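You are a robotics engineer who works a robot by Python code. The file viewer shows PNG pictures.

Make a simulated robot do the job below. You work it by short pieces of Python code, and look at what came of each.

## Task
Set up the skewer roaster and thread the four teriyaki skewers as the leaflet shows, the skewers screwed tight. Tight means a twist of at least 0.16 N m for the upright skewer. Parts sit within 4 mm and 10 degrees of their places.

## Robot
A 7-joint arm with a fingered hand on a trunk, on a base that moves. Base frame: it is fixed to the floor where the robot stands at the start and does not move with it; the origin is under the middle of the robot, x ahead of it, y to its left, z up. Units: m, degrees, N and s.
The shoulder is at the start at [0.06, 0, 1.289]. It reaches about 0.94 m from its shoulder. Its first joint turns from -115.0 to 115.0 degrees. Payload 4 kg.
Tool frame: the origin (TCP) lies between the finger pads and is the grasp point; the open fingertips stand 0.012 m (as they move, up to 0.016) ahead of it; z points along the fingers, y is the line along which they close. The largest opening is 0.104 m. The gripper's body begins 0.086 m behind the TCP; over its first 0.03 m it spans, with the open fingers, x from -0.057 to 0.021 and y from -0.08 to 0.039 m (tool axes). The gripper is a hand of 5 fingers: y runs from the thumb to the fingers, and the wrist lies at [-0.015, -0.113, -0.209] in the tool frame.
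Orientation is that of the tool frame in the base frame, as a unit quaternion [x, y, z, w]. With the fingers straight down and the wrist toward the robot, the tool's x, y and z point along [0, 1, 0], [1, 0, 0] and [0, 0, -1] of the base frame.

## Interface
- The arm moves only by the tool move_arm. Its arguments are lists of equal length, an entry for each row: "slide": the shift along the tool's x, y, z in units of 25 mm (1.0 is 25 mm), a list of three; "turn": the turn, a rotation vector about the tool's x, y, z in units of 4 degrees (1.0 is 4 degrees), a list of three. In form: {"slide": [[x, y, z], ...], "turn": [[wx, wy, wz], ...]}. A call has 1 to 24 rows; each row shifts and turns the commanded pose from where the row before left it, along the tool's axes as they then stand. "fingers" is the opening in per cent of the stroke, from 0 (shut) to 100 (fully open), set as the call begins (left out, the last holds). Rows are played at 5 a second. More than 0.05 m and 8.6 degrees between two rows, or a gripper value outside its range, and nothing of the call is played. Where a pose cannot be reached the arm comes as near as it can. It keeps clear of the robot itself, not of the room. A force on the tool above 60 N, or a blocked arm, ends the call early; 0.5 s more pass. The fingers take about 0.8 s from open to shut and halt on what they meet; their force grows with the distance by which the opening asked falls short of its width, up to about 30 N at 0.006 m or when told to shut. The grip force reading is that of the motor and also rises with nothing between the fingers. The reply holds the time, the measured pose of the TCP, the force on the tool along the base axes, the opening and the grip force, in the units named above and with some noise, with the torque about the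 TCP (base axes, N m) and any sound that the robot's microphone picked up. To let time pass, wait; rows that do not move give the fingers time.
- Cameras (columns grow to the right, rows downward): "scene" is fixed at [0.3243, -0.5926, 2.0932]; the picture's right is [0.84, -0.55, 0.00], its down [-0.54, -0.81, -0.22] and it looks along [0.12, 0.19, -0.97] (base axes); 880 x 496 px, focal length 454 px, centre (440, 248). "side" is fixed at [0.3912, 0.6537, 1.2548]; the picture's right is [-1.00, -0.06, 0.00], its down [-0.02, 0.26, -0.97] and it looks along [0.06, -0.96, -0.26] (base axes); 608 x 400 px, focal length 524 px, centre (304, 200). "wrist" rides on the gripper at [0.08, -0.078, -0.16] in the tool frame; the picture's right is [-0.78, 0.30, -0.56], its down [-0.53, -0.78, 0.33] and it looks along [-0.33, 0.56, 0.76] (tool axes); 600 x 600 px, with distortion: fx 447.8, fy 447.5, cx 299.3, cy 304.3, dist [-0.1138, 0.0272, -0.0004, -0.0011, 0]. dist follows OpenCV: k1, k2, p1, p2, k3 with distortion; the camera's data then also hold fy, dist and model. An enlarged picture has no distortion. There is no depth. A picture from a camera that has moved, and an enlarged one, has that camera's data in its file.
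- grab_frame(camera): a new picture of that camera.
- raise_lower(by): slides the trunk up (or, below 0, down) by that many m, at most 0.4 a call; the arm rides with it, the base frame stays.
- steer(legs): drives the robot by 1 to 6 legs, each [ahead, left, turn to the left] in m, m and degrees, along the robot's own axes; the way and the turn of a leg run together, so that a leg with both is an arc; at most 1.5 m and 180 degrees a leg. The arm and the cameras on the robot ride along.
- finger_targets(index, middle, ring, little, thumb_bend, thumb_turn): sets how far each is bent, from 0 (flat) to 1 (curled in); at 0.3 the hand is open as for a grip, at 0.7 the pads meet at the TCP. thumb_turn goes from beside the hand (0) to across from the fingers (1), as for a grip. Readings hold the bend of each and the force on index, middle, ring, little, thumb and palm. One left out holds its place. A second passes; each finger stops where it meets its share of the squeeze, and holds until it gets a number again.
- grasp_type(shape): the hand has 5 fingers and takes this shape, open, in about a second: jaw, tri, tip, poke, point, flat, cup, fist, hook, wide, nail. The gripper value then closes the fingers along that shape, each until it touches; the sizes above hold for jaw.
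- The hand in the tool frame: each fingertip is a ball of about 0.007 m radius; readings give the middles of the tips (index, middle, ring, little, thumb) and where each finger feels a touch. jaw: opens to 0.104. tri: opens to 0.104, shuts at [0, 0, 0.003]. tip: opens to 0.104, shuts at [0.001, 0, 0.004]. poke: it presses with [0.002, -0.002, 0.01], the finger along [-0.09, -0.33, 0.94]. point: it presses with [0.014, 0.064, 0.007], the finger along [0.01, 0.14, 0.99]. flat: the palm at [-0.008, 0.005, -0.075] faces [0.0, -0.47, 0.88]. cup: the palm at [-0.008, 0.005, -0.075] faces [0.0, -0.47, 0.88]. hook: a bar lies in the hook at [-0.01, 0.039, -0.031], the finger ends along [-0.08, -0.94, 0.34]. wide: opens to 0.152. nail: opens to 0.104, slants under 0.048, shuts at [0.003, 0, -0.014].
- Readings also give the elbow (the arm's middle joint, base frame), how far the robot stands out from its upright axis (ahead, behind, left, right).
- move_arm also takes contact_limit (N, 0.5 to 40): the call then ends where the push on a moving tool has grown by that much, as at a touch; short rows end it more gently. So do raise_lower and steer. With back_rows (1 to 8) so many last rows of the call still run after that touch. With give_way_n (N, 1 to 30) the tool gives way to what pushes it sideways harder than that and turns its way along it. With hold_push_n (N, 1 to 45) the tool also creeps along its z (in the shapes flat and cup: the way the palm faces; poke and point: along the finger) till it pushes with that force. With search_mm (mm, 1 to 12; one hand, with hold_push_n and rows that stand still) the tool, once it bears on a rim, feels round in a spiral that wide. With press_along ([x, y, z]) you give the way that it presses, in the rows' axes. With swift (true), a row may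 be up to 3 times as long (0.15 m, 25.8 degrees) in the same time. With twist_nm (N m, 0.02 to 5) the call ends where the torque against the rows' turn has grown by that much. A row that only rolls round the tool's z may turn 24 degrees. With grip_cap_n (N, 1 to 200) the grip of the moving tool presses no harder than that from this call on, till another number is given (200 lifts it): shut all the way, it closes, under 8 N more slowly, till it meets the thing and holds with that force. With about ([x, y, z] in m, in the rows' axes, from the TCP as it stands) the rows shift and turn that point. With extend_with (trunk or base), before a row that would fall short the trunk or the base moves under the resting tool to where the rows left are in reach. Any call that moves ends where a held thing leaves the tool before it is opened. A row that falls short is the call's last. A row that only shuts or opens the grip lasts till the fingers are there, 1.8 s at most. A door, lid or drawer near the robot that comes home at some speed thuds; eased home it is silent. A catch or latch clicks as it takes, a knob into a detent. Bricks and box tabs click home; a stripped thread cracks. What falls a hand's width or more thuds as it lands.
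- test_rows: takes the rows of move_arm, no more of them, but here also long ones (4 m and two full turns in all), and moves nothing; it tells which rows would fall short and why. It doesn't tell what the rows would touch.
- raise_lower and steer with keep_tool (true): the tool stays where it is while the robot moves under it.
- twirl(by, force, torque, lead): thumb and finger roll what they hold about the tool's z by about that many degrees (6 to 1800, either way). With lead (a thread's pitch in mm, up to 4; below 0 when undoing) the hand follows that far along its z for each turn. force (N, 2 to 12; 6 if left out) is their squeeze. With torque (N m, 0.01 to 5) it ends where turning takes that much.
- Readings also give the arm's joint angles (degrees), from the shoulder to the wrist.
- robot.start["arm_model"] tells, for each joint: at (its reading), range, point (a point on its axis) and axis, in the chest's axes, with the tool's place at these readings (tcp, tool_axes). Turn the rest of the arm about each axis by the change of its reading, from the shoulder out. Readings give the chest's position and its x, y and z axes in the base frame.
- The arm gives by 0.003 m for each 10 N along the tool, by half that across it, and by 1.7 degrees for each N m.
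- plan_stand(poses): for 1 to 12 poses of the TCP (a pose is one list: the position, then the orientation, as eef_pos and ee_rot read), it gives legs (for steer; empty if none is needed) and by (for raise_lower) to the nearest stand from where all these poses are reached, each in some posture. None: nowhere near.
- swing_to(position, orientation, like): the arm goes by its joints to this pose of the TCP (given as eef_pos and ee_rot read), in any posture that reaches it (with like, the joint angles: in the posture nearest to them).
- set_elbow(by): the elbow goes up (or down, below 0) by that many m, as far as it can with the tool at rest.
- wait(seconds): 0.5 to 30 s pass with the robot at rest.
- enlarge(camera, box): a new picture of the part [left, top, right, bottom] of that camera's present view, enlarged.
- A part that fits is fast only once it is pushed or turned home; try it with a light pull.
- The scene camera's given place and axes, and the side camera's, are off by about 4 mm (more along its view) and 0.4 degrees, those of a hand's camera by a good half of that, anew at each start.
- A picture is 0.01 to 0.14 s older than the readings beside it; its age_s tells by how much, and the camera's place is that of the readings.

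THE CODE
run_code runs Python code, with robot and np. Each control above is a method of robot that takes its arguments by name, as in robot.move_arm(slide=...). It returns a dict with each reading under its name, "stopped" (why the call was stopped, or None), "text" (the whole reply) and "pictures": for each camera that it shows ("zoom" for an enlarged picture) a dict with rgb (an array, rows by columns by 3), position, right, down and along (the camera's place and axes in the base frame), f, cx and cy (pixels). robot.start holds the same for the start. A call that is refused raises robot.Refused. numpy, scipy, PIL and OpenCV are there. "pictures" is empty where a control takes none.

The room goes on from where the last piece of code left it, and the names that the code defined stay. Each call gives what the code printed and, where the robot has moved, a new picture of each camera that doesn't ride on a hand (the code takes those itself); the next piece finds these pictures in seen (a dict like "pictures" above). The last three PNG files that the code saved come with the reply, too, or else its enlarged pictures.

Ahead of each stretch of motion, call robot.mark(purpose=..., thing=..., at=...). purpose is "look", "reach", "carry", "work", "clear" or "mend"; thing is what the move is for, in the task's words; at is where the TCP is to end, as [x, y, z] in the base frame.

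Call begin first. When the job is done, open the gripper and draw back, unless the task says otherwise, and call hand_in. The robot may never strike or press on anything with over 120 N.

Request:
begin()

```text
The code runs in /workdir/runs/start0.
time_s: 0.0
eef_pos: [-0.0144, -0.4089, 1.2041]
ee_rot: [0.707, 0.707, 0.0, 0.0]
ft_force: [-0.5, 1.4, -0.2]
moment: [-0.01, -0.02, -0.03]
width: 0.1036
gripper_force: 0.0
shape: jaw
bend: [0.3, 0.3, 0.3, 0.3, 0.3, 0.97]
finger forces: [0.0, 0.1, 0.1, 0.0, 0.0, 0.1]
fingertips: [[0.0061, 0.058, 0.0034], [-0.0107, 0.0582, 0.0044], [-0.0281, 0.0586, -0.0002], [-0.0428, 0.057, -0.0193], [-0.0002, -0.0592, 0.0017]]
joint angles: [83.5, 34.1, -42.0, 93.6, 51.5, 89.3, -139.4]
elbow: [0.0849, -0.1934, 1.5817]
trunk travel left (down, up): [-0.869, 0.121]
robot x, y, heading: [-0.001, 0.0016, -0.0]
stands out: [0.276, 0.276, 0.276, 0.479]
chest position: [-0.001, -0.0005, 1.2886]
chest axes: [[1.0, 0.0, 0.0003], [0.0, 1.0, 0.0009], [-0.0003, -0.0009, 1.0]]
at 0 s; pictures: scene, side
```

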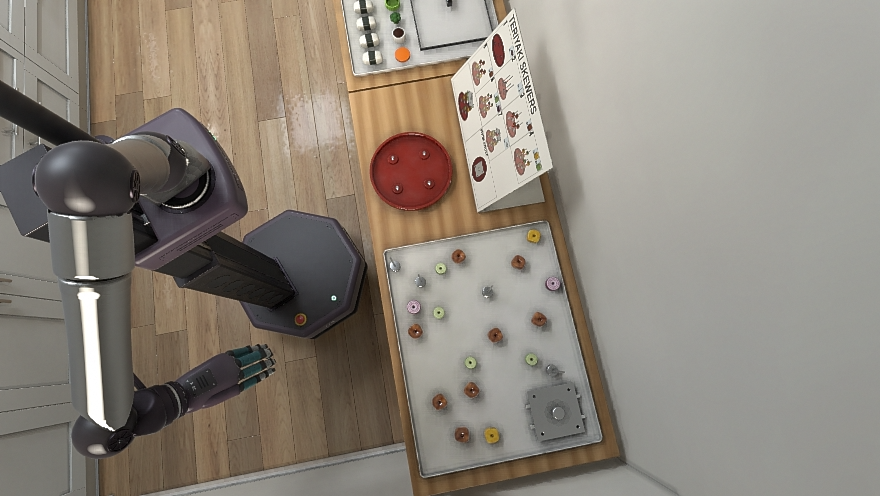

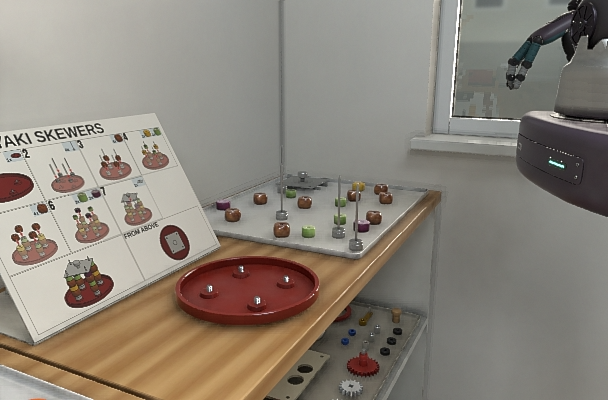

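```python
import numpy as np, cv2
from PIL import Image
print(robot.start.keys())
print(robot.start['arm_model'])
def save(p,name):
    Image.fromarray(p['rgb']).save(name)
r=robot.enlarge(camera='side',box=[0,110,225,345]); print(r['text']); save(r['pictures']['zoom'],'a.png')
r=robot.enlarge(camera='scene',box=[440,0,570,215]); save(r['pictures']['zoom'],'b.png')
r=robot.enlarge(camera='scene',box=[370,210,620,490]); save(r['pictures']['zoom'],'c.png')
print({k:v for k,v in r['pictures']['zoom'].items() if k!='rgb'}, r['pictures']['zoom']['rgb'].shape)
```

```text
dict_keys(['stopped', 'text', 'time_s', 'eef_pos', 'ee_rot', 'ft_force', 'moment', 'width', 'gripper_force', 'shape', 'bend', 'finger forces', 'fingertips', 'joint angles', 'elbow', 'trunk travel left (down, up)', 'robot x, y, heading', 'stands out', 'chest position', 'chest axes', 'pictures', 'arm_model'])
{'at': [83.49, 34.14, -42.04, 93.55, 51.47, 89.26, -139.42], 'range': [[-112.0, 112.0], [-18.0, 155.0], [-147.0, 147.0], [2.0, 152.0], [-164.0, 164.0], [-115.0, 115.0], [-172.0, 172.0]], 'point': [[0.0603, 0.0011, -0.0999], [0.0604, 0.0011, 0.0001], [0.0671, -0.0573, 0.087], [0.0827, -0.1938, 0.2899], [0.0157, -0.2667, 0.2377], [-0.1268, -0.4217, 0.1266], [-0.0847, -0.4217, 0.0707]], 'axis': [[-0.0003, -0.0009, -1.0], [0.9936, 0.1134, -0.0004], [0.0639, -0.5569, 0.8281], [0.8006, -0.4668, -0.3757], [-0.5986, -0.6512, -0.4666], [0.5197, -0.7589, 0.3923], [0.6018, -0.0007, -0.7986]], 'slides': [False, False, False, False, False, False, False], 'tcp': [-0.0133, -0.4069, -0.0826], 'tool_axes': [[-0.0003, 1.0, -0.0012], [1.0, 0.0003, 0.0], [0.0, -0.0012, -1.0]]}
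1.70 times; it has an f, cx and cy of its own
{'position': array([ 0.3243, -0.5926,  2.0932]), 'right': array([ 0.8356, -0.5493,  0.    ]), 'down': array([-0.5355, -0.8147, -0.2225]), 'along': array([ 0.1222,  0.1859, -0.9749]), 'f': 803.8, 'cx': 342.6, 'cy': 67.3, 'age_s': 0.023} (496, 880, 3)
at 0 s; pictures: a.png, b.png, c.png
```

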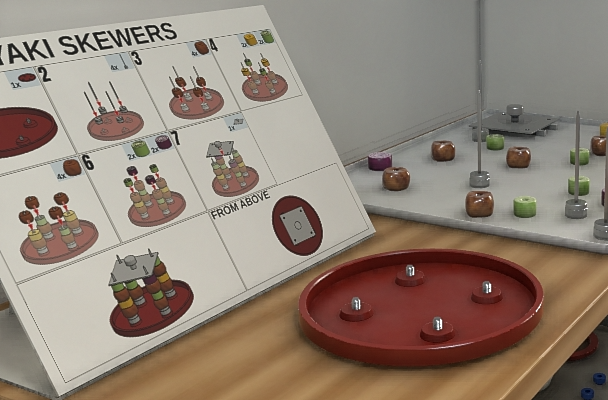

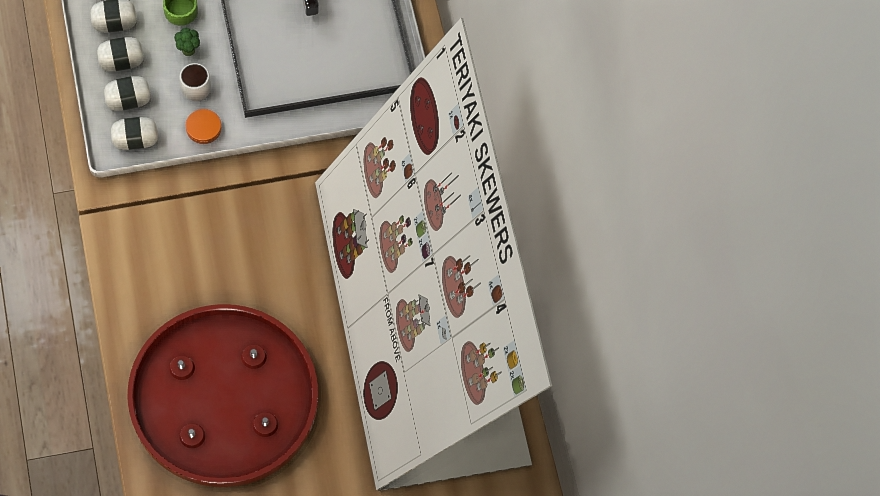

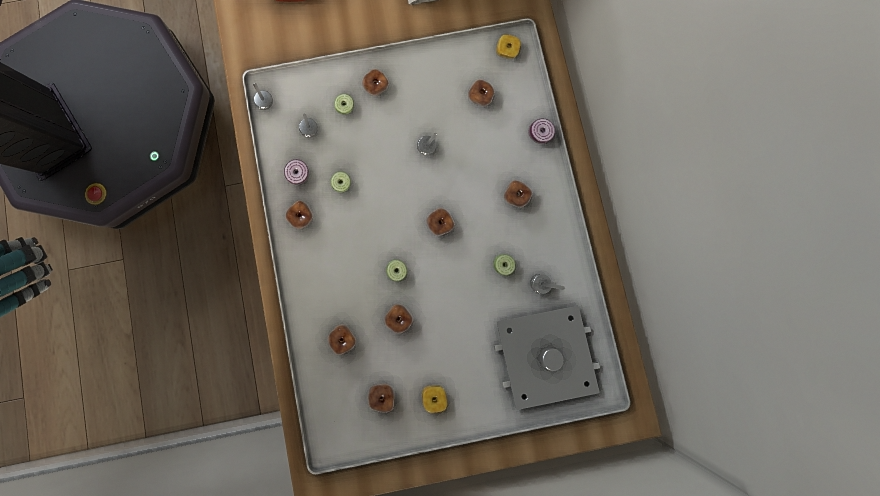

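```python
def zoom(cam,box,name=None):
    r=robot.enlarge(camera=cam,box=list(box)); p=r['pictures']['zoom']
    if name: save(p,name)
    return p
zoom('side',[0,140,101,206],'a.png')
zoom('side',[85,120,186,186],'b.png')
zoom('side',[0,190,101,270],'c.png')
```

```text
at 0 s; pictures: a.png, b.png, c.png
```

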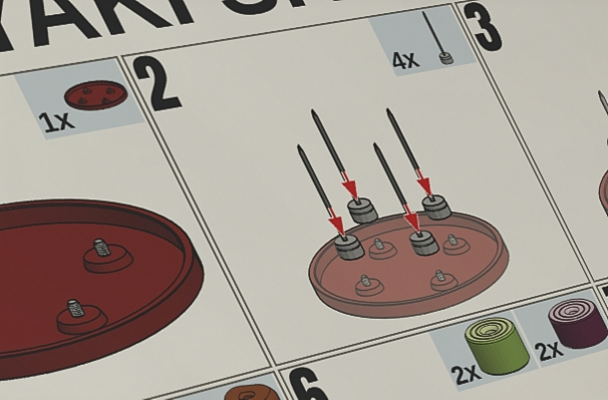

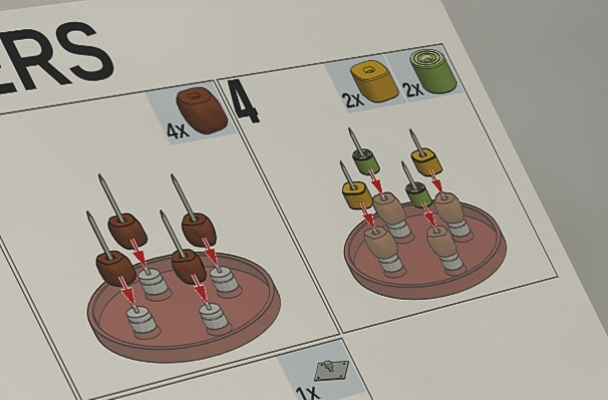

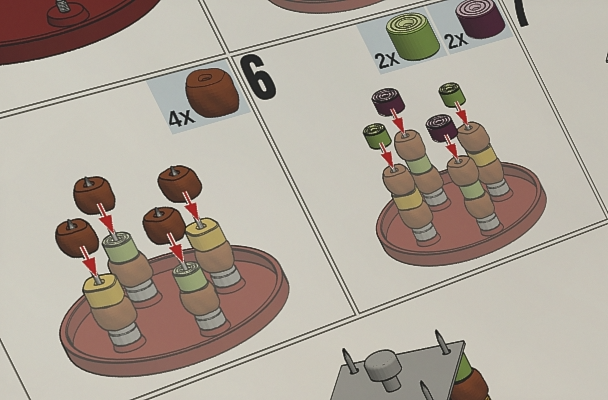

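```python
zoom('side',[65,175,166,241],'a.png')
zoom('side',[40,250,141,316],'b.png')
zoom('side',[115,208,216,274],'c.png')
```

```text
at 0 s; pictures: a.png, b.png, c.png
```

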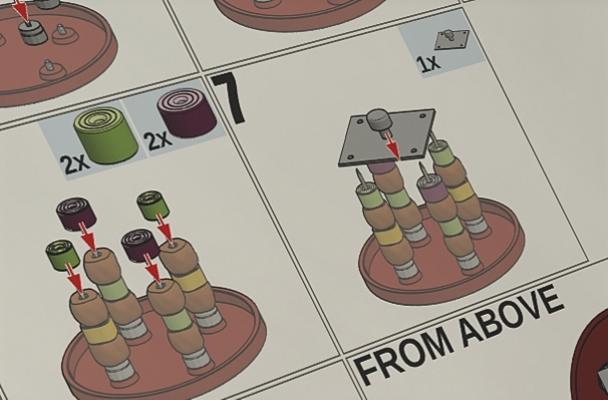

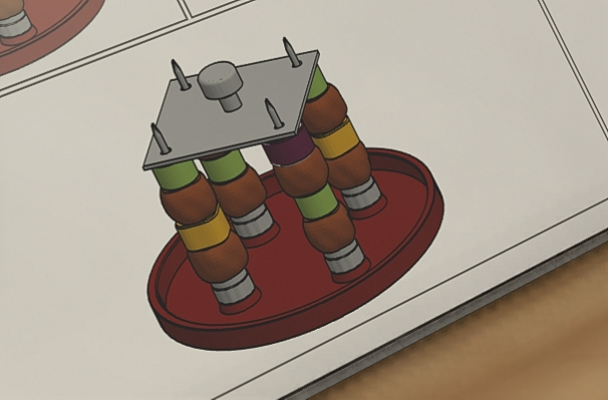

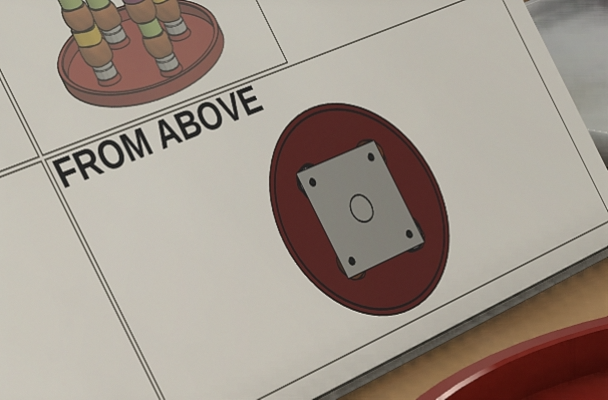

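```python
Z={}
Z['base_scene']=zoom('scene',[338,130,485,213],'a.png')
Z['base_side']=zoom('side',[170,225,325,327],'b.png')
Z['tray_side']=zoom('side',[205,110,425,260],'c.png')
```

```text
at 0 s; pictures: a.png, b.png, c.png
```

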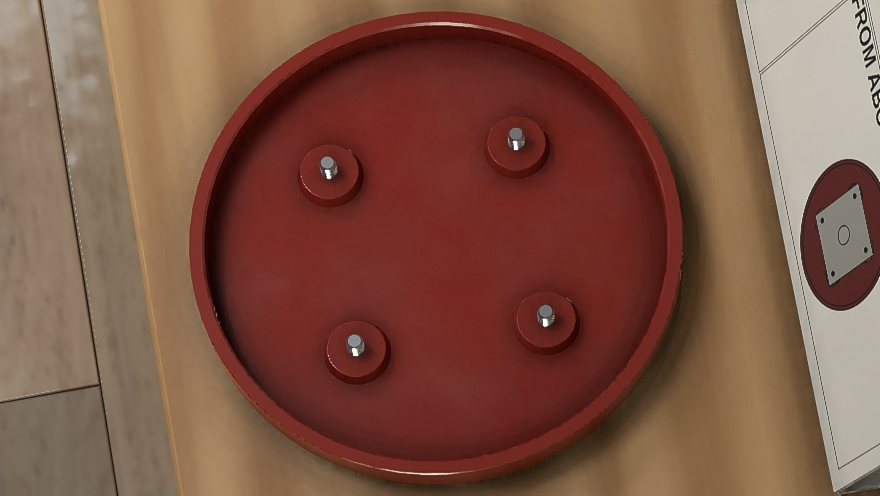

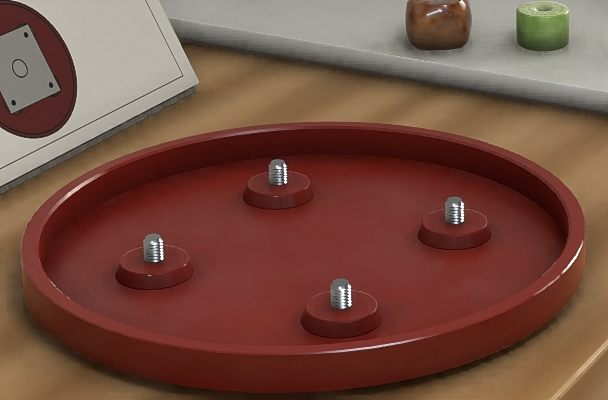

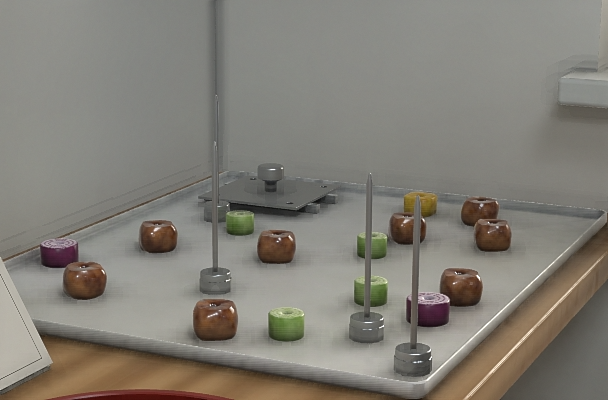

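```python
def ray(p,u,v):
    if 'dist' in p and p.get('dist') is not None:
        K=np.array([[p['f'],0,p['cx']],[0,p.get('fy',p['f']),p['cy']],[0,0,1.]])
        xy=cv2.undistortPoints(np.array([[[u,v]]],float),K,np.array(p['dist'],float))[0,0]
        x,y=xy
    else:
        x=(u-p['cx'])/p['f']; y=(v-p['cy'])/p['f']
    d=np.array(p['along'])+x*np.array(p['right'])+y*np.array(p['down'])
    return np.array(p['position'],float), d/np.linalg.norm(d)
def tri(*rays):
    A=np.zeros((3,3));b=np.zeros(3)
    for o,d in rays:
        M=np.eye(3)-np.outer(d,d);A+=M;b+=M@o
    X=np.linalg.solve(A,b)
    return X,[float(np.linalg.norm(np.cross(X-o,d))) for o,d in rays]
def onz(p,u,v,z):
    o,d=ray(p,u,v); return o+d*(z-o[2])/d[2]
def proj(p,X):
    X=np.array(X,float)-p['position']
    x=X@p['right']/(X@p['along']); y=X@p['down']/(X@p['along'])
    if 'dist' in p and p.get('dist') is not None:
        k1,k2,p1,p2,k3=p['dist']; r2=x*x+y*y; s=1+k1*r2+k2*r2*r2+k3*r2**3
        x,y=x*s+2*p1*x*y+p2*(r2+2*x*x), y*s+p1*(r2+2*y*y)+2*p2*x*y
    return np.array([p['f']*x+p['cx'],p.get('fy',p['f'])*y+p['cy']])
np.set_printoptions(precision=4,suppress=True)
sc=[(327.5,162.5),(516,134),(545.5,311),(354.5,341)]
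sd=[(341,282),(153,237),(278,162),(455,200)]
studs=[]
for a,b in zip(sc,sd):
    X,e=tri(ray(Z['base_scene'],*a),ray(Z['base_side'],*b)); print(X,e); studs.append(X)
studs=np.array(studs)
for i in range(4): print(np.linalg.norm(studs[i]-studs[(i+1)%4]))
Z['t1']=zoom('scene',[380,235,527,318],'a.png')
Z['t2']=zoom('scene',[440,220,587,303],'b.png')
Z['t3']=zoom('scene',[470,355,617,450],'c.png')
```

```text
[ 0.5067 -0.073   0.9034] [0.000552954298052195, 0.0005529542980524152]
[ 0.5892 -0.1096  0.9035] [0.0008771735369029509, 0.0008771735369028376]
[ 0.5524 -0.1918  0.9036] [0.0008083686879190422, 0.000808368687919105]
[ 0.47   -0.1554  0.9032] [0.0005169562437516147, 0.0005169562437514522]
0.09021178414886534
0.09007057733975367
0.0900664854883142
0.0902393390925217
at 0 s; pictures: a.png, b.png, c.png
```

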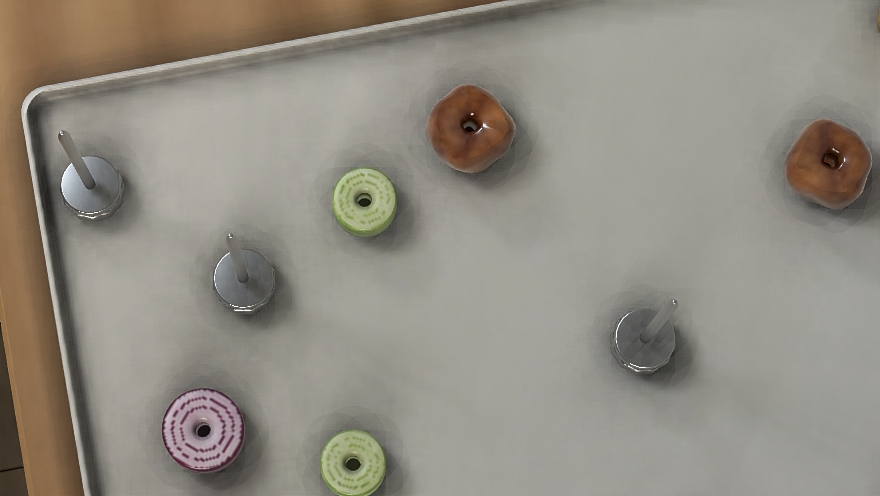

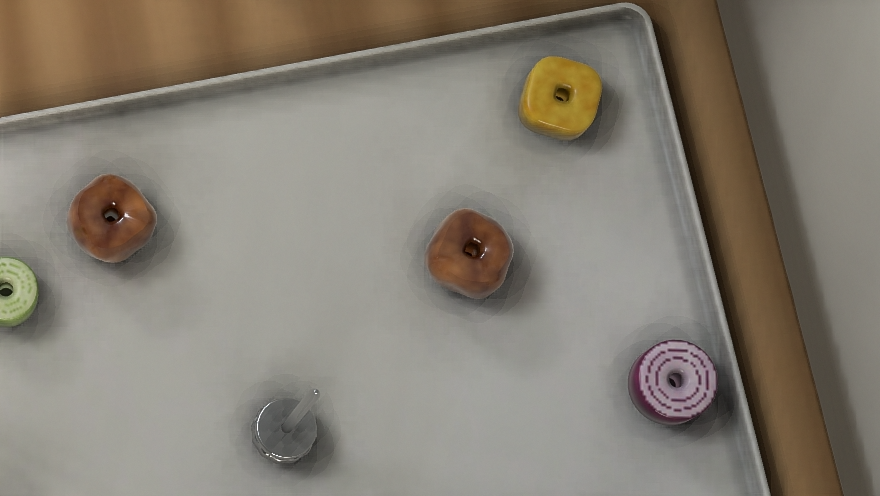

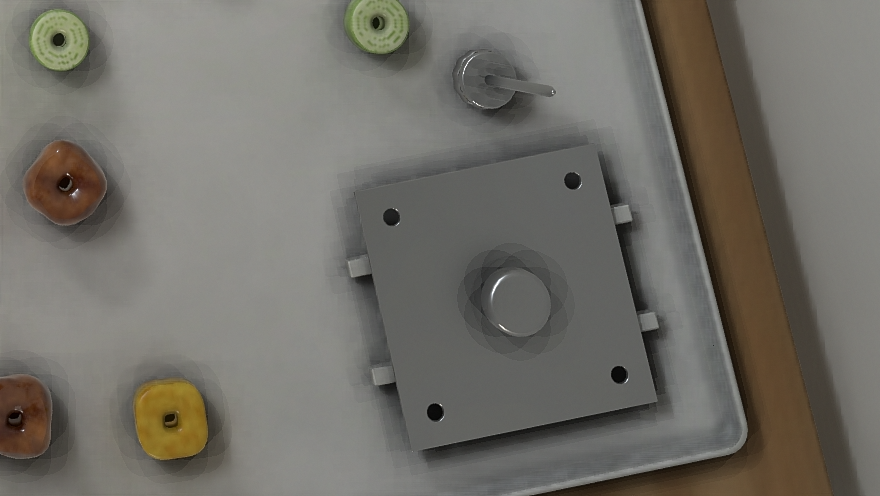

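```python
Z['s1']=zoom('side',[300,185,401,255],'a.png')
Z['s2']=zoom('side',[240,160,341,226],'b.png')
Z['s3']=zoom('side',[215,140,385,255],'c.png')
```

```text
at 0 s; pictures: a.png, b.png, c.png
```

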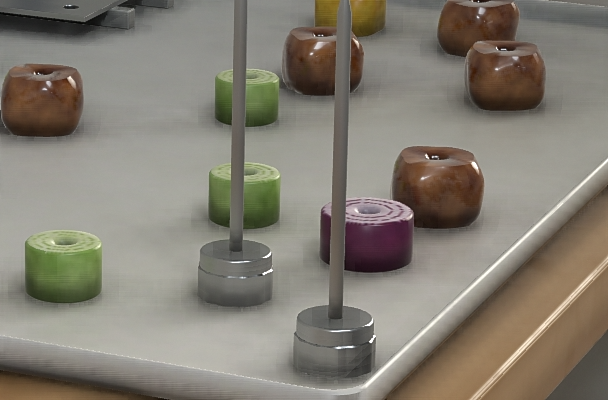

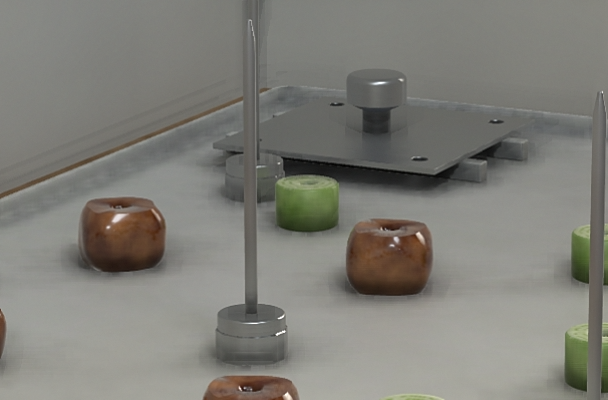

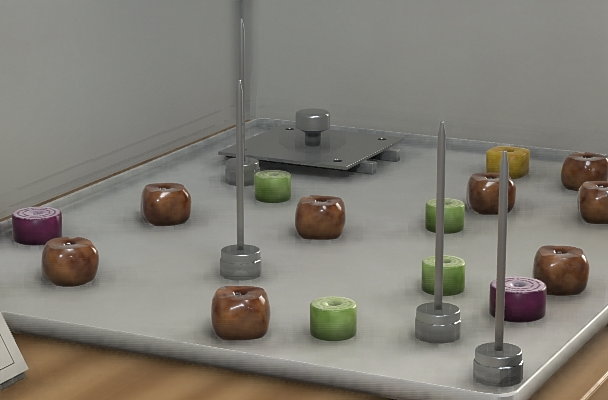

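```python
def T(a,pa,b,pb,n=''):
    X,e=tri(ray(Z[a],*pa),ray(Z[b],*pb)); print(n,X,np.round(e[0]*2000,1)); return X
T('t1',(62,132),'s3',(505,151),'sk1 tip');T('t1',(89.5,185),'s1',(335.5,316),'sk1 foot top')
T('t1',(230,235),'s3',(442,122),'sk2 tip');T('t1',(243.5,278),'s1',(236,250),'sk2 foot top')
T('t1',(675,301),'s2',(250,20),'sk3 tip');T('t1',(645,338),'s2',(251,312),'sk3 foot top')
T('t3',(553,92),'s3',(242,19),'sk4 tip');T('t3',(488,79),'s2',(255,161),'sk4 foot top')
T('t1',(364,200),'s1',(63.5,240),'green1 top')
T('t1',(352.5,463),'s1',(245,172),'green2 top')
T('t1',(203.5,429),'s1',(368,209),'purple1 top')
T('t1',(470,124),'s3',(240,291),'meat1 top')
T('t2',(473,247),'s3',(70,242),'meat2 top')
T('t2',(677,379),'s3',(37,213),'purple2 top')
T('t3',(378,22),'s2',(307,182),'green4 top')
T('t3',(519,303),'s2',(377,75),'knob top')
T('t3',(391,217),'s2',(419,158),'hole')
T('t3',(435,412),'s2',(496,121.5),'hole')
T('t3',(619.5,375),'s2',(337,104),'hole')
T('t3',(171,419),'s3',(507,150),'yellow2')
for n,k,a,b,z in [('foot','t1',(62,185),(118,185),0.9),('green','t1',(333,200),(396,200),0.9),('purple','t1',(162,429),(245,429),.9),('knob','t3',(487,303),(551,303),.92),('hole','t3',(383,217),(400,217),.9),('stud','base_scene',(321,162),(334,162),.9),('boss','base_scene',(300,174),(359,174),.9),('base','base_scene',(190,243),(683,243),.9)]:
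    print(n,np.linalg.norm(onz(Z[k],*a,z)-onz(Z[k],*b,z)))
Z['t4']=zoom('scene',[385,295,532,378],'a.png')
Z['t5']=zoom('scene',[400,370,547,453],'b.png')
Z['t6']=zoom('scene',[470,290,617,373],'c.png')
```

```text
sk1 tip [ 0.3465 -0.3409  1.0204] 0.8
sk1 foot top [ 0.3466 -0.3407  0.9035] 1.4
sk2 tip [ 0.3808 -0.4136  1.0205] 1.6
sk2 foot top [ 0.3813 -0.4135  0.9031] 1.2
sk3 tip [ 0.5146 -0.5333  1.0206] 1.7
sk3 foot top [ 0.5151 -0.533   0.9036] 2.3
sk4 tip [ 0.5385 -0.7887  1.0203] 2.5
sk4 foot top [ 0.5392 -0.788   0.9026] 2.6
green1 top [ 0.4454 -0.4139  0.9055] 2.3
green2 top [ 0.3771 -0.5082  0.9051] 1.7
purple1 top [ 0.3303 -0.4602  0.9055] 0.6
meat1 top [ 0.503  -0.4121  0.9125] 2.2
meat2 top [ 0.6284 -0.5127  0.9125] 2.0
purple2 top [ 0.6714 -0.61    0.9054] 2.8
green4 top [ 0.51   -0.7364  0.9057] 2.9
knob top [ 0.4868 -0.8733  0.9266] 2.5
hole [ 0.4627 -0.8147  0.8988] 2.8
hole [ 0.4282 -0.8976  0.8983] 2.4
hole [ 0.5112 -0.9323  0.8984] 2.6
yellow2 [ 0.3222 -0.83    0.9059] 2.6
foot 0.025050575856310587
green 0.028146679080797016
purple 0.03638790014347998
knob 0.030018081669377052
hole 0.00817199802974375
stud 0.006148973307652435
boss 0.027877372319551518
base 0.2315338007611034
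at 0 s; pictures: a.png, b.png, c.png
```

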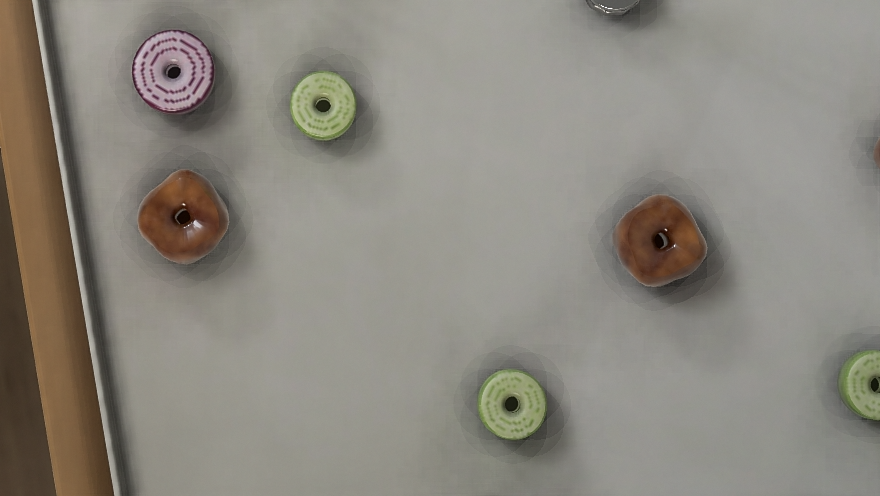

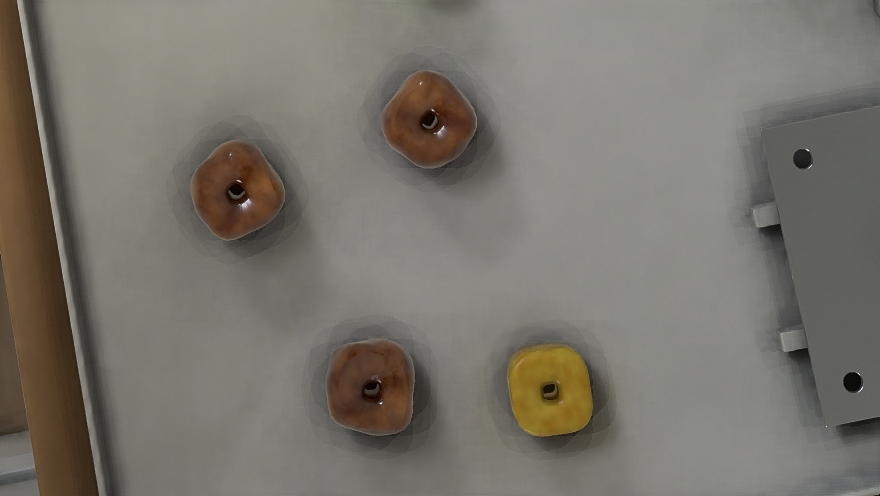

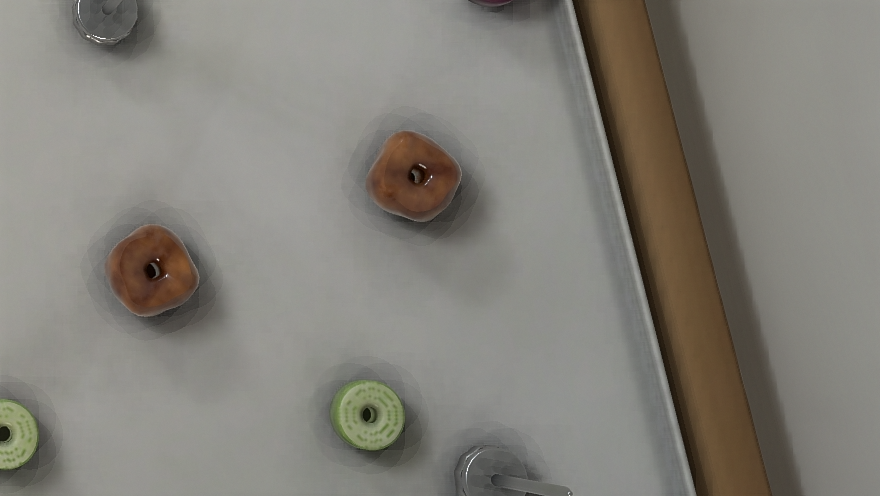

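```python
# leaflet corners from the scene camera / side camera
Z['l1']=zoom('scene',[440,0,570,215])
Z['l2']=zoom('side',[0,110,225,345])
TR=T('l1',(551,385),'l2',(265,5),'top right')
BR=T('l1',(377,489),'l2',(376,233),'bottom right')
BL=T('l1',(315,183),'l2',(60,396),'bottom left')
TL=TR+BL-BR; print(TL, proj(Z['l1'],TL))
W=np.linalg.norm(BR-BL);H=np.linalg.norm(TR-BR);print(W,H)
s=4000
uu,vv=np.meshgrid(np.arange(int(W*s)),np.arange(int(H*s)))
P=TL+uu[...,None]/s*(TR-TL)/W+vv[...,None]/s*(BL-TL)/H
out=np.zeros(uu.shape+(3,),np.uint8)
for x0 in (0,75,140):
  for y0 in (110,165,220,275):
    p=zoom('side',[x0,y0,x0+101,y0+66])
    X=P-p['position'];d=X@p['along'];mu=(X@p['right']/d*p['f']+p['cx']).astype(np.float32);mv=(X@p['down']/d*p['f']+p['cy']).astype(np.float32)
    im=cv2.remap(p['rgb'],mu,mv,cv2.INTER_LINEAR);m=(mu>1)&(mu<606)&(mv>1)&(mv<398);out[m]=im[m]
Image.fromarray(out).save('a.png')
Z['h1']=zoom('scene',[150,330,297,413],'b.png')
Z['h2']=zoom('side',[470,0,608,100],'c.png')
```

```text
top right [ 0.7555 -0.3958  1.148 ] 0.7
bottom right [ 0.6198 -0.3341  0.8858] 0.3
bottom left [0.7866 0.0507 0.8875] 2.4
[ 0.9223 -0.011   1.1497] [461.3674  16.6816]
0.4194439410556283 0.3016288552839749
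at 0 s; pictures: a.png, b.png, c.png
```

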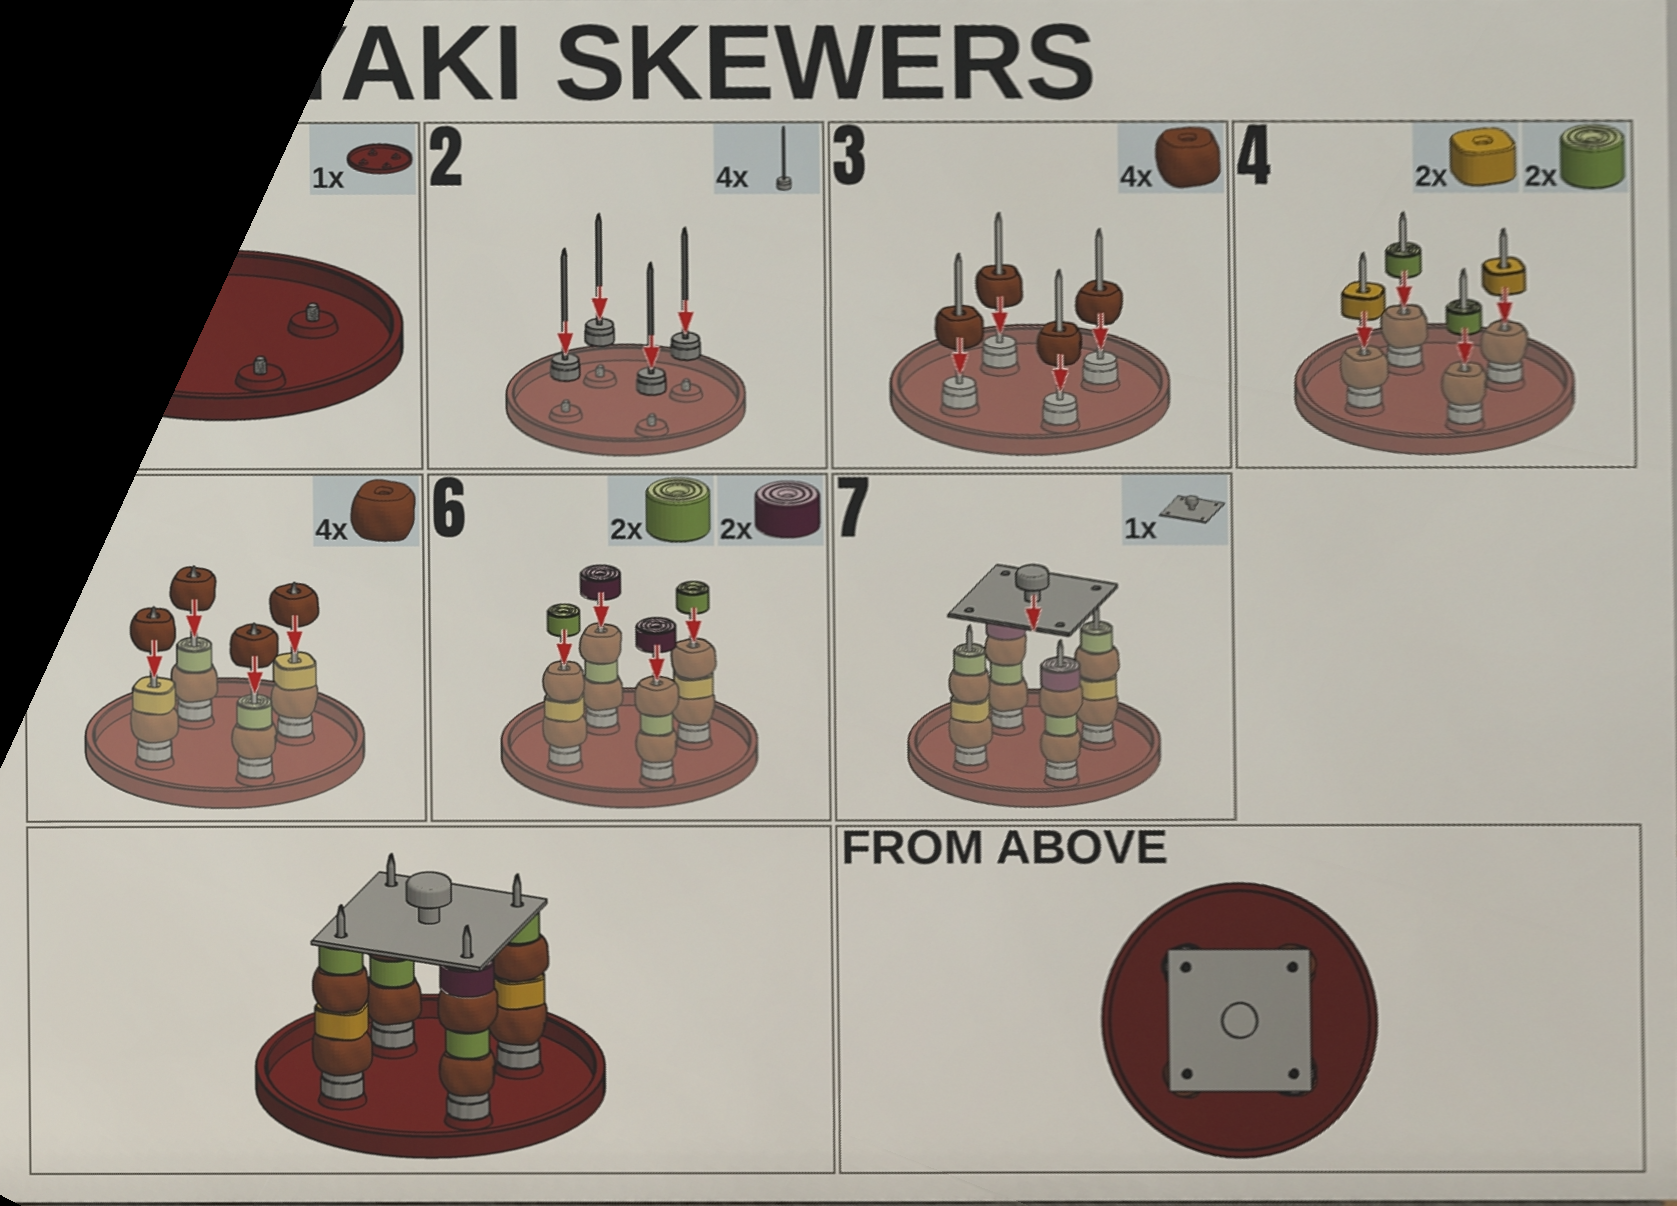

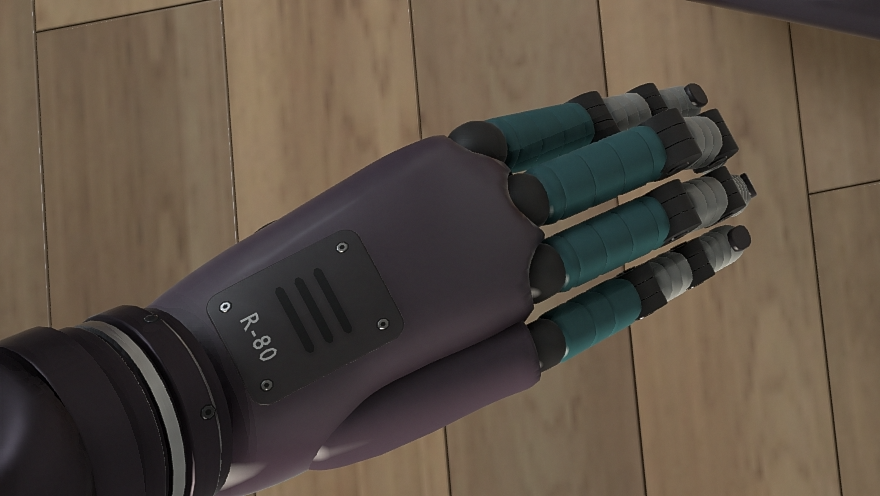

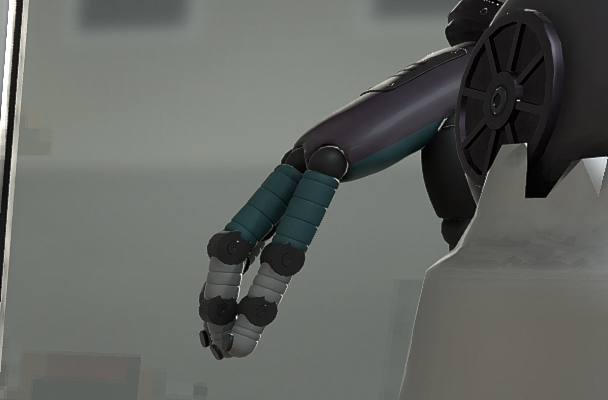

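```python
r=robot.grab_frame(camera='wrist'); p=r['pictures']['wrist']; save(p,'a.png'); W0=p
print({k:v for k,v in p.items() if k!='rgb'})
print(r.keys())
e1=(studs[1]-studs[0]+studs[2]-studs[3])[:2]; e2=(studs[0]-studs[3]+studs[1]-studs[2])[:2]
a1=np.degrees(np.arctan2(e1[1],e1[0]));a2=np.degrees(np.arctan2(e2[1],e2[0]))-90;print(a1,a2)
TH=np.radians((a1+a2)/2)
U=np.array([np.cos(TH),np.sin(TH),0]);V=np.array([-np.sin(TH),np.cos(TH),0]);UP=np.array([0,0,1.])
def uv(X): return np.array([X@U,X@V,X[2]])
def xy(u,v,z): return u*U+v*V+z*UP
parts={}
for n,k,px,z in [('m1','t1',(470,124),.9125),('m2','t2',(473,247),.9125),('m3','t4',(182,216),.9125),('m4','t4',(660,240),.9125),('m5','t6',(416,175),.9125),('m6','t5',(429,121),.9125),('m7','t5',(236,191),.9125),('m8','t5',(371,389),.9125),
  ('g1','t1',(364,200),.9055),('g2','t4',(323,104),.9055),('g3','t4',(511.5,404),.9055),('g4','t6',(370,414),.9055),('p1','t4',(173.5,71),.9055),('p2','t2',(677,379),.9055),('y1','t2',(562,93),.9055),('y2','t5',(549.5,390),.9055),
  ('s1','t1',(89.5,185),.9035),('s2','t1',(243.5,278),.9035),('s3','t1',(645,338),.9035),('s4','t3',(488,79),.9035),('lid','t3',(519,303),.9266)]:
    parts[n]=onz(Z[k],*px,z); print(n,parts[n],uv(parts[n]))
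for s_ in studs: print(uv(s_))
S=robot.start['pictures']['scene']
for n,px,z in [('tray',(385,250),.895),('tray',(548,221),.895),('tray',(602,442),.895),('tray',(421,478),.895),('edge',(350,92),.883),('edge',(412,490),.883),('corner',(620,457),.883),('floorwall',(403,443),0.0),('floorwall',(145,494),0.0)]:
    print(n,uv(onz(S,*px,z)))
print([uv(x) for x in (TL,TR,BR,BL)])
```

```text
{'position': array([-0.0933, -0.3288,  1.3641]), 'right': array([ 0.2957, -0.7769,  0.5559]), 'down': array([-0.7763, -0.5346, -0.3341]), 'along': array([ 0.5567, -0.3328, -0.7611]), 'f': 447.8, 'cx': 299.3, 'cy': 304.3, 'fy': 447.5, 'dist': array([-0.1138,  0.0272, -0.0004, -0.0011,  0.    ]), 'model': 'radial', 'age_s': 0.048}
dict_keys(['stopped', 'text', 'taken', 'pictures'])
-23.856122638950353 -24.070674307465794
m1 [ 0.5018 -0.4122  0.9125] [ 0.626  -0.1728  0.9125]
m2 [ 0.6274 -0.5128  0.9125] [ 0.7816 -0.2138  0.9125]
m3 [ 0.2995 -0.5153  0.9125] [ 0.483  -0.3493  0.9125]
m4 [ 0.4649 -0.6362  0.9125] [ 0.6833 -0.3925  0.9125]
m5 [ 0.583  -0.6657  0.9125] [ 0.8031 -0.3715  0.9125]
m6 [ 0.3386 -0.7145  0.9125] [ 0.5996 -0.5154  0.9125]
m7 [ 0.2561 -0.6935  0.9125] [ 0.5157 -0.5297  0.9125]
m8 [ 0.2599 -0.7881  0.9125] [ 0.5576 -0.6146  0.9125]
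g1 [ 0.4443 -0.4139  0.9055] [ 0.5741 -0.1978  0.9055]
g2 [ 0.3765 -0.5082  0.9055] [ 0.5504 -0.3115  0.9055]
g3 [ 0.3739 -0.658   0.9055] [ 0.6089 -0.4494  0.9055]
g4 [ 0.5088 -0.7368  0.9055] [ 0.7642 -0.4667  0.9055]
p1 [ 0.3298 -0.4604  0.9055] [ 0.4884 -0.2867  0.9055]
p2 [ 0.6699 -0.6102  0.9055] [ 0.86   -0.2855  0.9055]
y1 [ 0.7041 -0.4767  0.9055] [ 0.837  -0.1496  0.9055]
y2 [ 0.3205 -0.8298  0.9055] [ 0.63   -0.6281  0.9055]
s1 [ 0.3459 -0.3407  0.9035] [ 0.4545 -0.1708  0.9035]
s2 [ 0.3807 -0.4136  0.9035] [ 0.5158 -0.2233  0.9035]
s3 [ 0.514  -0.5331  0.9035] [ 0.6862 -0.2784  0.9035]
s4 [ 0.5377 -0.7879  0.9035] [ 0.8113 -0.5016  0.9035]
lid [ 0.4855 -0.8733  0.9266] [ 0.7984 -0.6009  0.9266]
[0.4927 0.1391 0.9034]
[0.5829 0.1392 0.9035]
[0.5827 0.0491 0.9036]
[0.4926 0.0489 0.9032]
tray [ 0.4337 -0.1213  0.895 ]
tray [ 0.8865 -0.1132  0.895 ]
tray [ 0.8962 -0.6896  0.895 ]
tray [ 0.4429 -0.6977  0.895 ]
edge [0.3955 0.3749 0.883 ]
edge [ 0.4161 -0.7236  0.883 ]
corner [ 0.9354 -0.7335  0.883 ]
floorwall [ 0.3173 -0.7631  0.    ]
floorwall [-0.7838 -0.785   0.    ]
[array([0.8473, 0.3646, 1.1497]), array([ 0.8512, -0.0548,  1.148 ]), array([ 0.7021, -0.0536,  0.8858]), array([0.6982, 0.3659, 0.8875])]
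at 0 s; pictures: a.png
```

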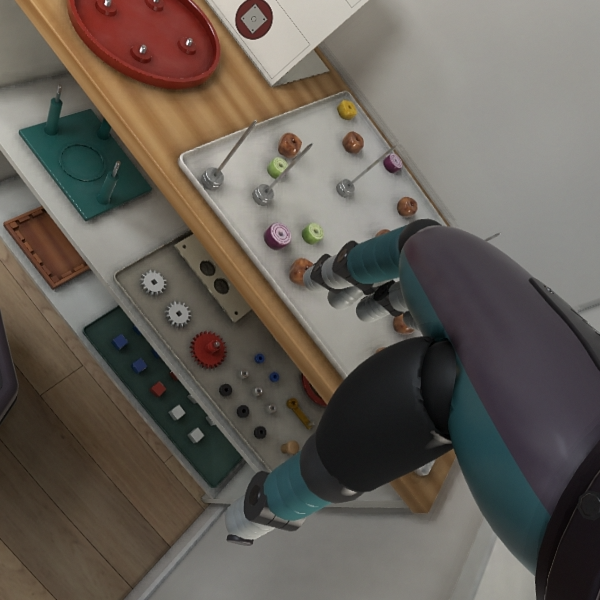

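```python
from scipy.spatial.transform import Rotation as Rot
from scipy.optimize import least_squares
st=robot.start
P0=np.array(st['eef_pos']);R0=Rot.from_quat(st['ee_rot']).as_matrix()
def tool(X,P=P0,R=R0): return R.T@(np.array(X)-P)
def onplane(p,u,v,X0,n):
    o,d=ray(p,u,v); return o+d*((X0-o)@n)/(d@n)
for n,px,x in [('iMCP',(328,162),.006),('iPIP',(284,258),.006),('iDIP',(260,308),.006),('itip',(240,345),.006),('mMCP',(295,160),-.011),('mPIP',(228,248),-.011),('mDIP',(217,307),-.011),('palm',(345,182),.015),('palm2',(430,138),.015),('thumbbase',(425,160),.0)]:
    print(n,tool(onplane(Z['h2'],*px,P0+R0[:,0]*x,R0[:,0])))
for t in st['fingertips']:
    X=P0+R0@np.array(t); print(t,proj(Z['h2'],X),proj(Z['h1'],X),proj(W0,X))
for n,a,b in [('iMCP',(478,145),(328,162)),('iPIP',(598,113),(284,258)),('iDIP',(650,103),(260,308)),('mPIP',(672,143),(228,248)),('mMCP',(530,197),(295,160))]:
    X,e=tri(ray(Z['h1'],*a),ray(Z['h2'],*b));print(n,tool(X),e)
Z['w1']=zoom('wrist',[60,0,220,160],'a.png')
Z['w2']=zoom('wrist',[190,90,420,320],'b.png')
print({k:v for k,v in Z['w2'].items() if k!='rgb'})
```

```text
iMCP [ 0.006   0.0275 -0.0833]
iPIP [ 0.006   0.043  -0.0395]
iDIP [ 0.006   0.0518 -0.0162]
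itip [0.006  0.0594 0.0012]
mMCP [-0.011   0.037  -0.0848]
mPIP [-0.011   0.0643 -0.044 ]
mDIP [-0.011   0.0667 -0.0161]
palm [ 0.015   0.0219 -0.074 ]
palm2 [ 0.015  -0.0144 -0.0936]
thumbbase [-0.     -0.0193 -0.0843]
[0.0061, 0.058, 0.0034] [242.6126 349.4119] [679.1518 114.7114] [313.4845 280.2208]
[-0.0107, 0.0582, 0.0044] [230.6625 349.6651] [705.8916 159.2584] [337.3233 298.581 ]
[-0.0281, 0.0586, -0.0002] [219.4526 338.3698] [727.8795 205.7721] [367.7015 312.8528]
[-0.0428, 0.057, -0.0193] [217.2622 298.1134] [723.8223 251.3414] [413.3704 318.6001]
[-0.0002, -0.0592, 0.0017] [486.8574 345.8968] [357.9925 341.238 ] [240.5572 524.8625]
iMCP [ 0.0127  0.0311 -0.0826] [0.001189955459409356, 0.00118995545940923]
iPIP [ 0.0123  0.0479 -0.0385] [0.00274662353426455, 0.0027466235342645156]
iDIP [ 0.0111  0.0557 -0.0156] [0.002275453787656888, 0.0022754537876569134]
mPIP [-0.0097  0.0658 -0.0436] [0.0011428265756474104, 0.0011428265756473711]
mMCP [-0.0092  0.0382 -0.0845] [0.0005798274942052531, 0.000579827494205351]
{'position': array([-0.0933, -0.3288,  1.3641]), 'right': array([ 0.2957, -0.7769,  0.5559]), 'down': array([-0.7763, -0.5346, -0.3341]), 'along': array([ 0.5567, -0.3328, -0.7611]), 'f': 1129.3, 'cx': 284.3, 'cy': 559.8, 'age_s': 0.048}
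at 0 s; pictures: a.png, b.png
```

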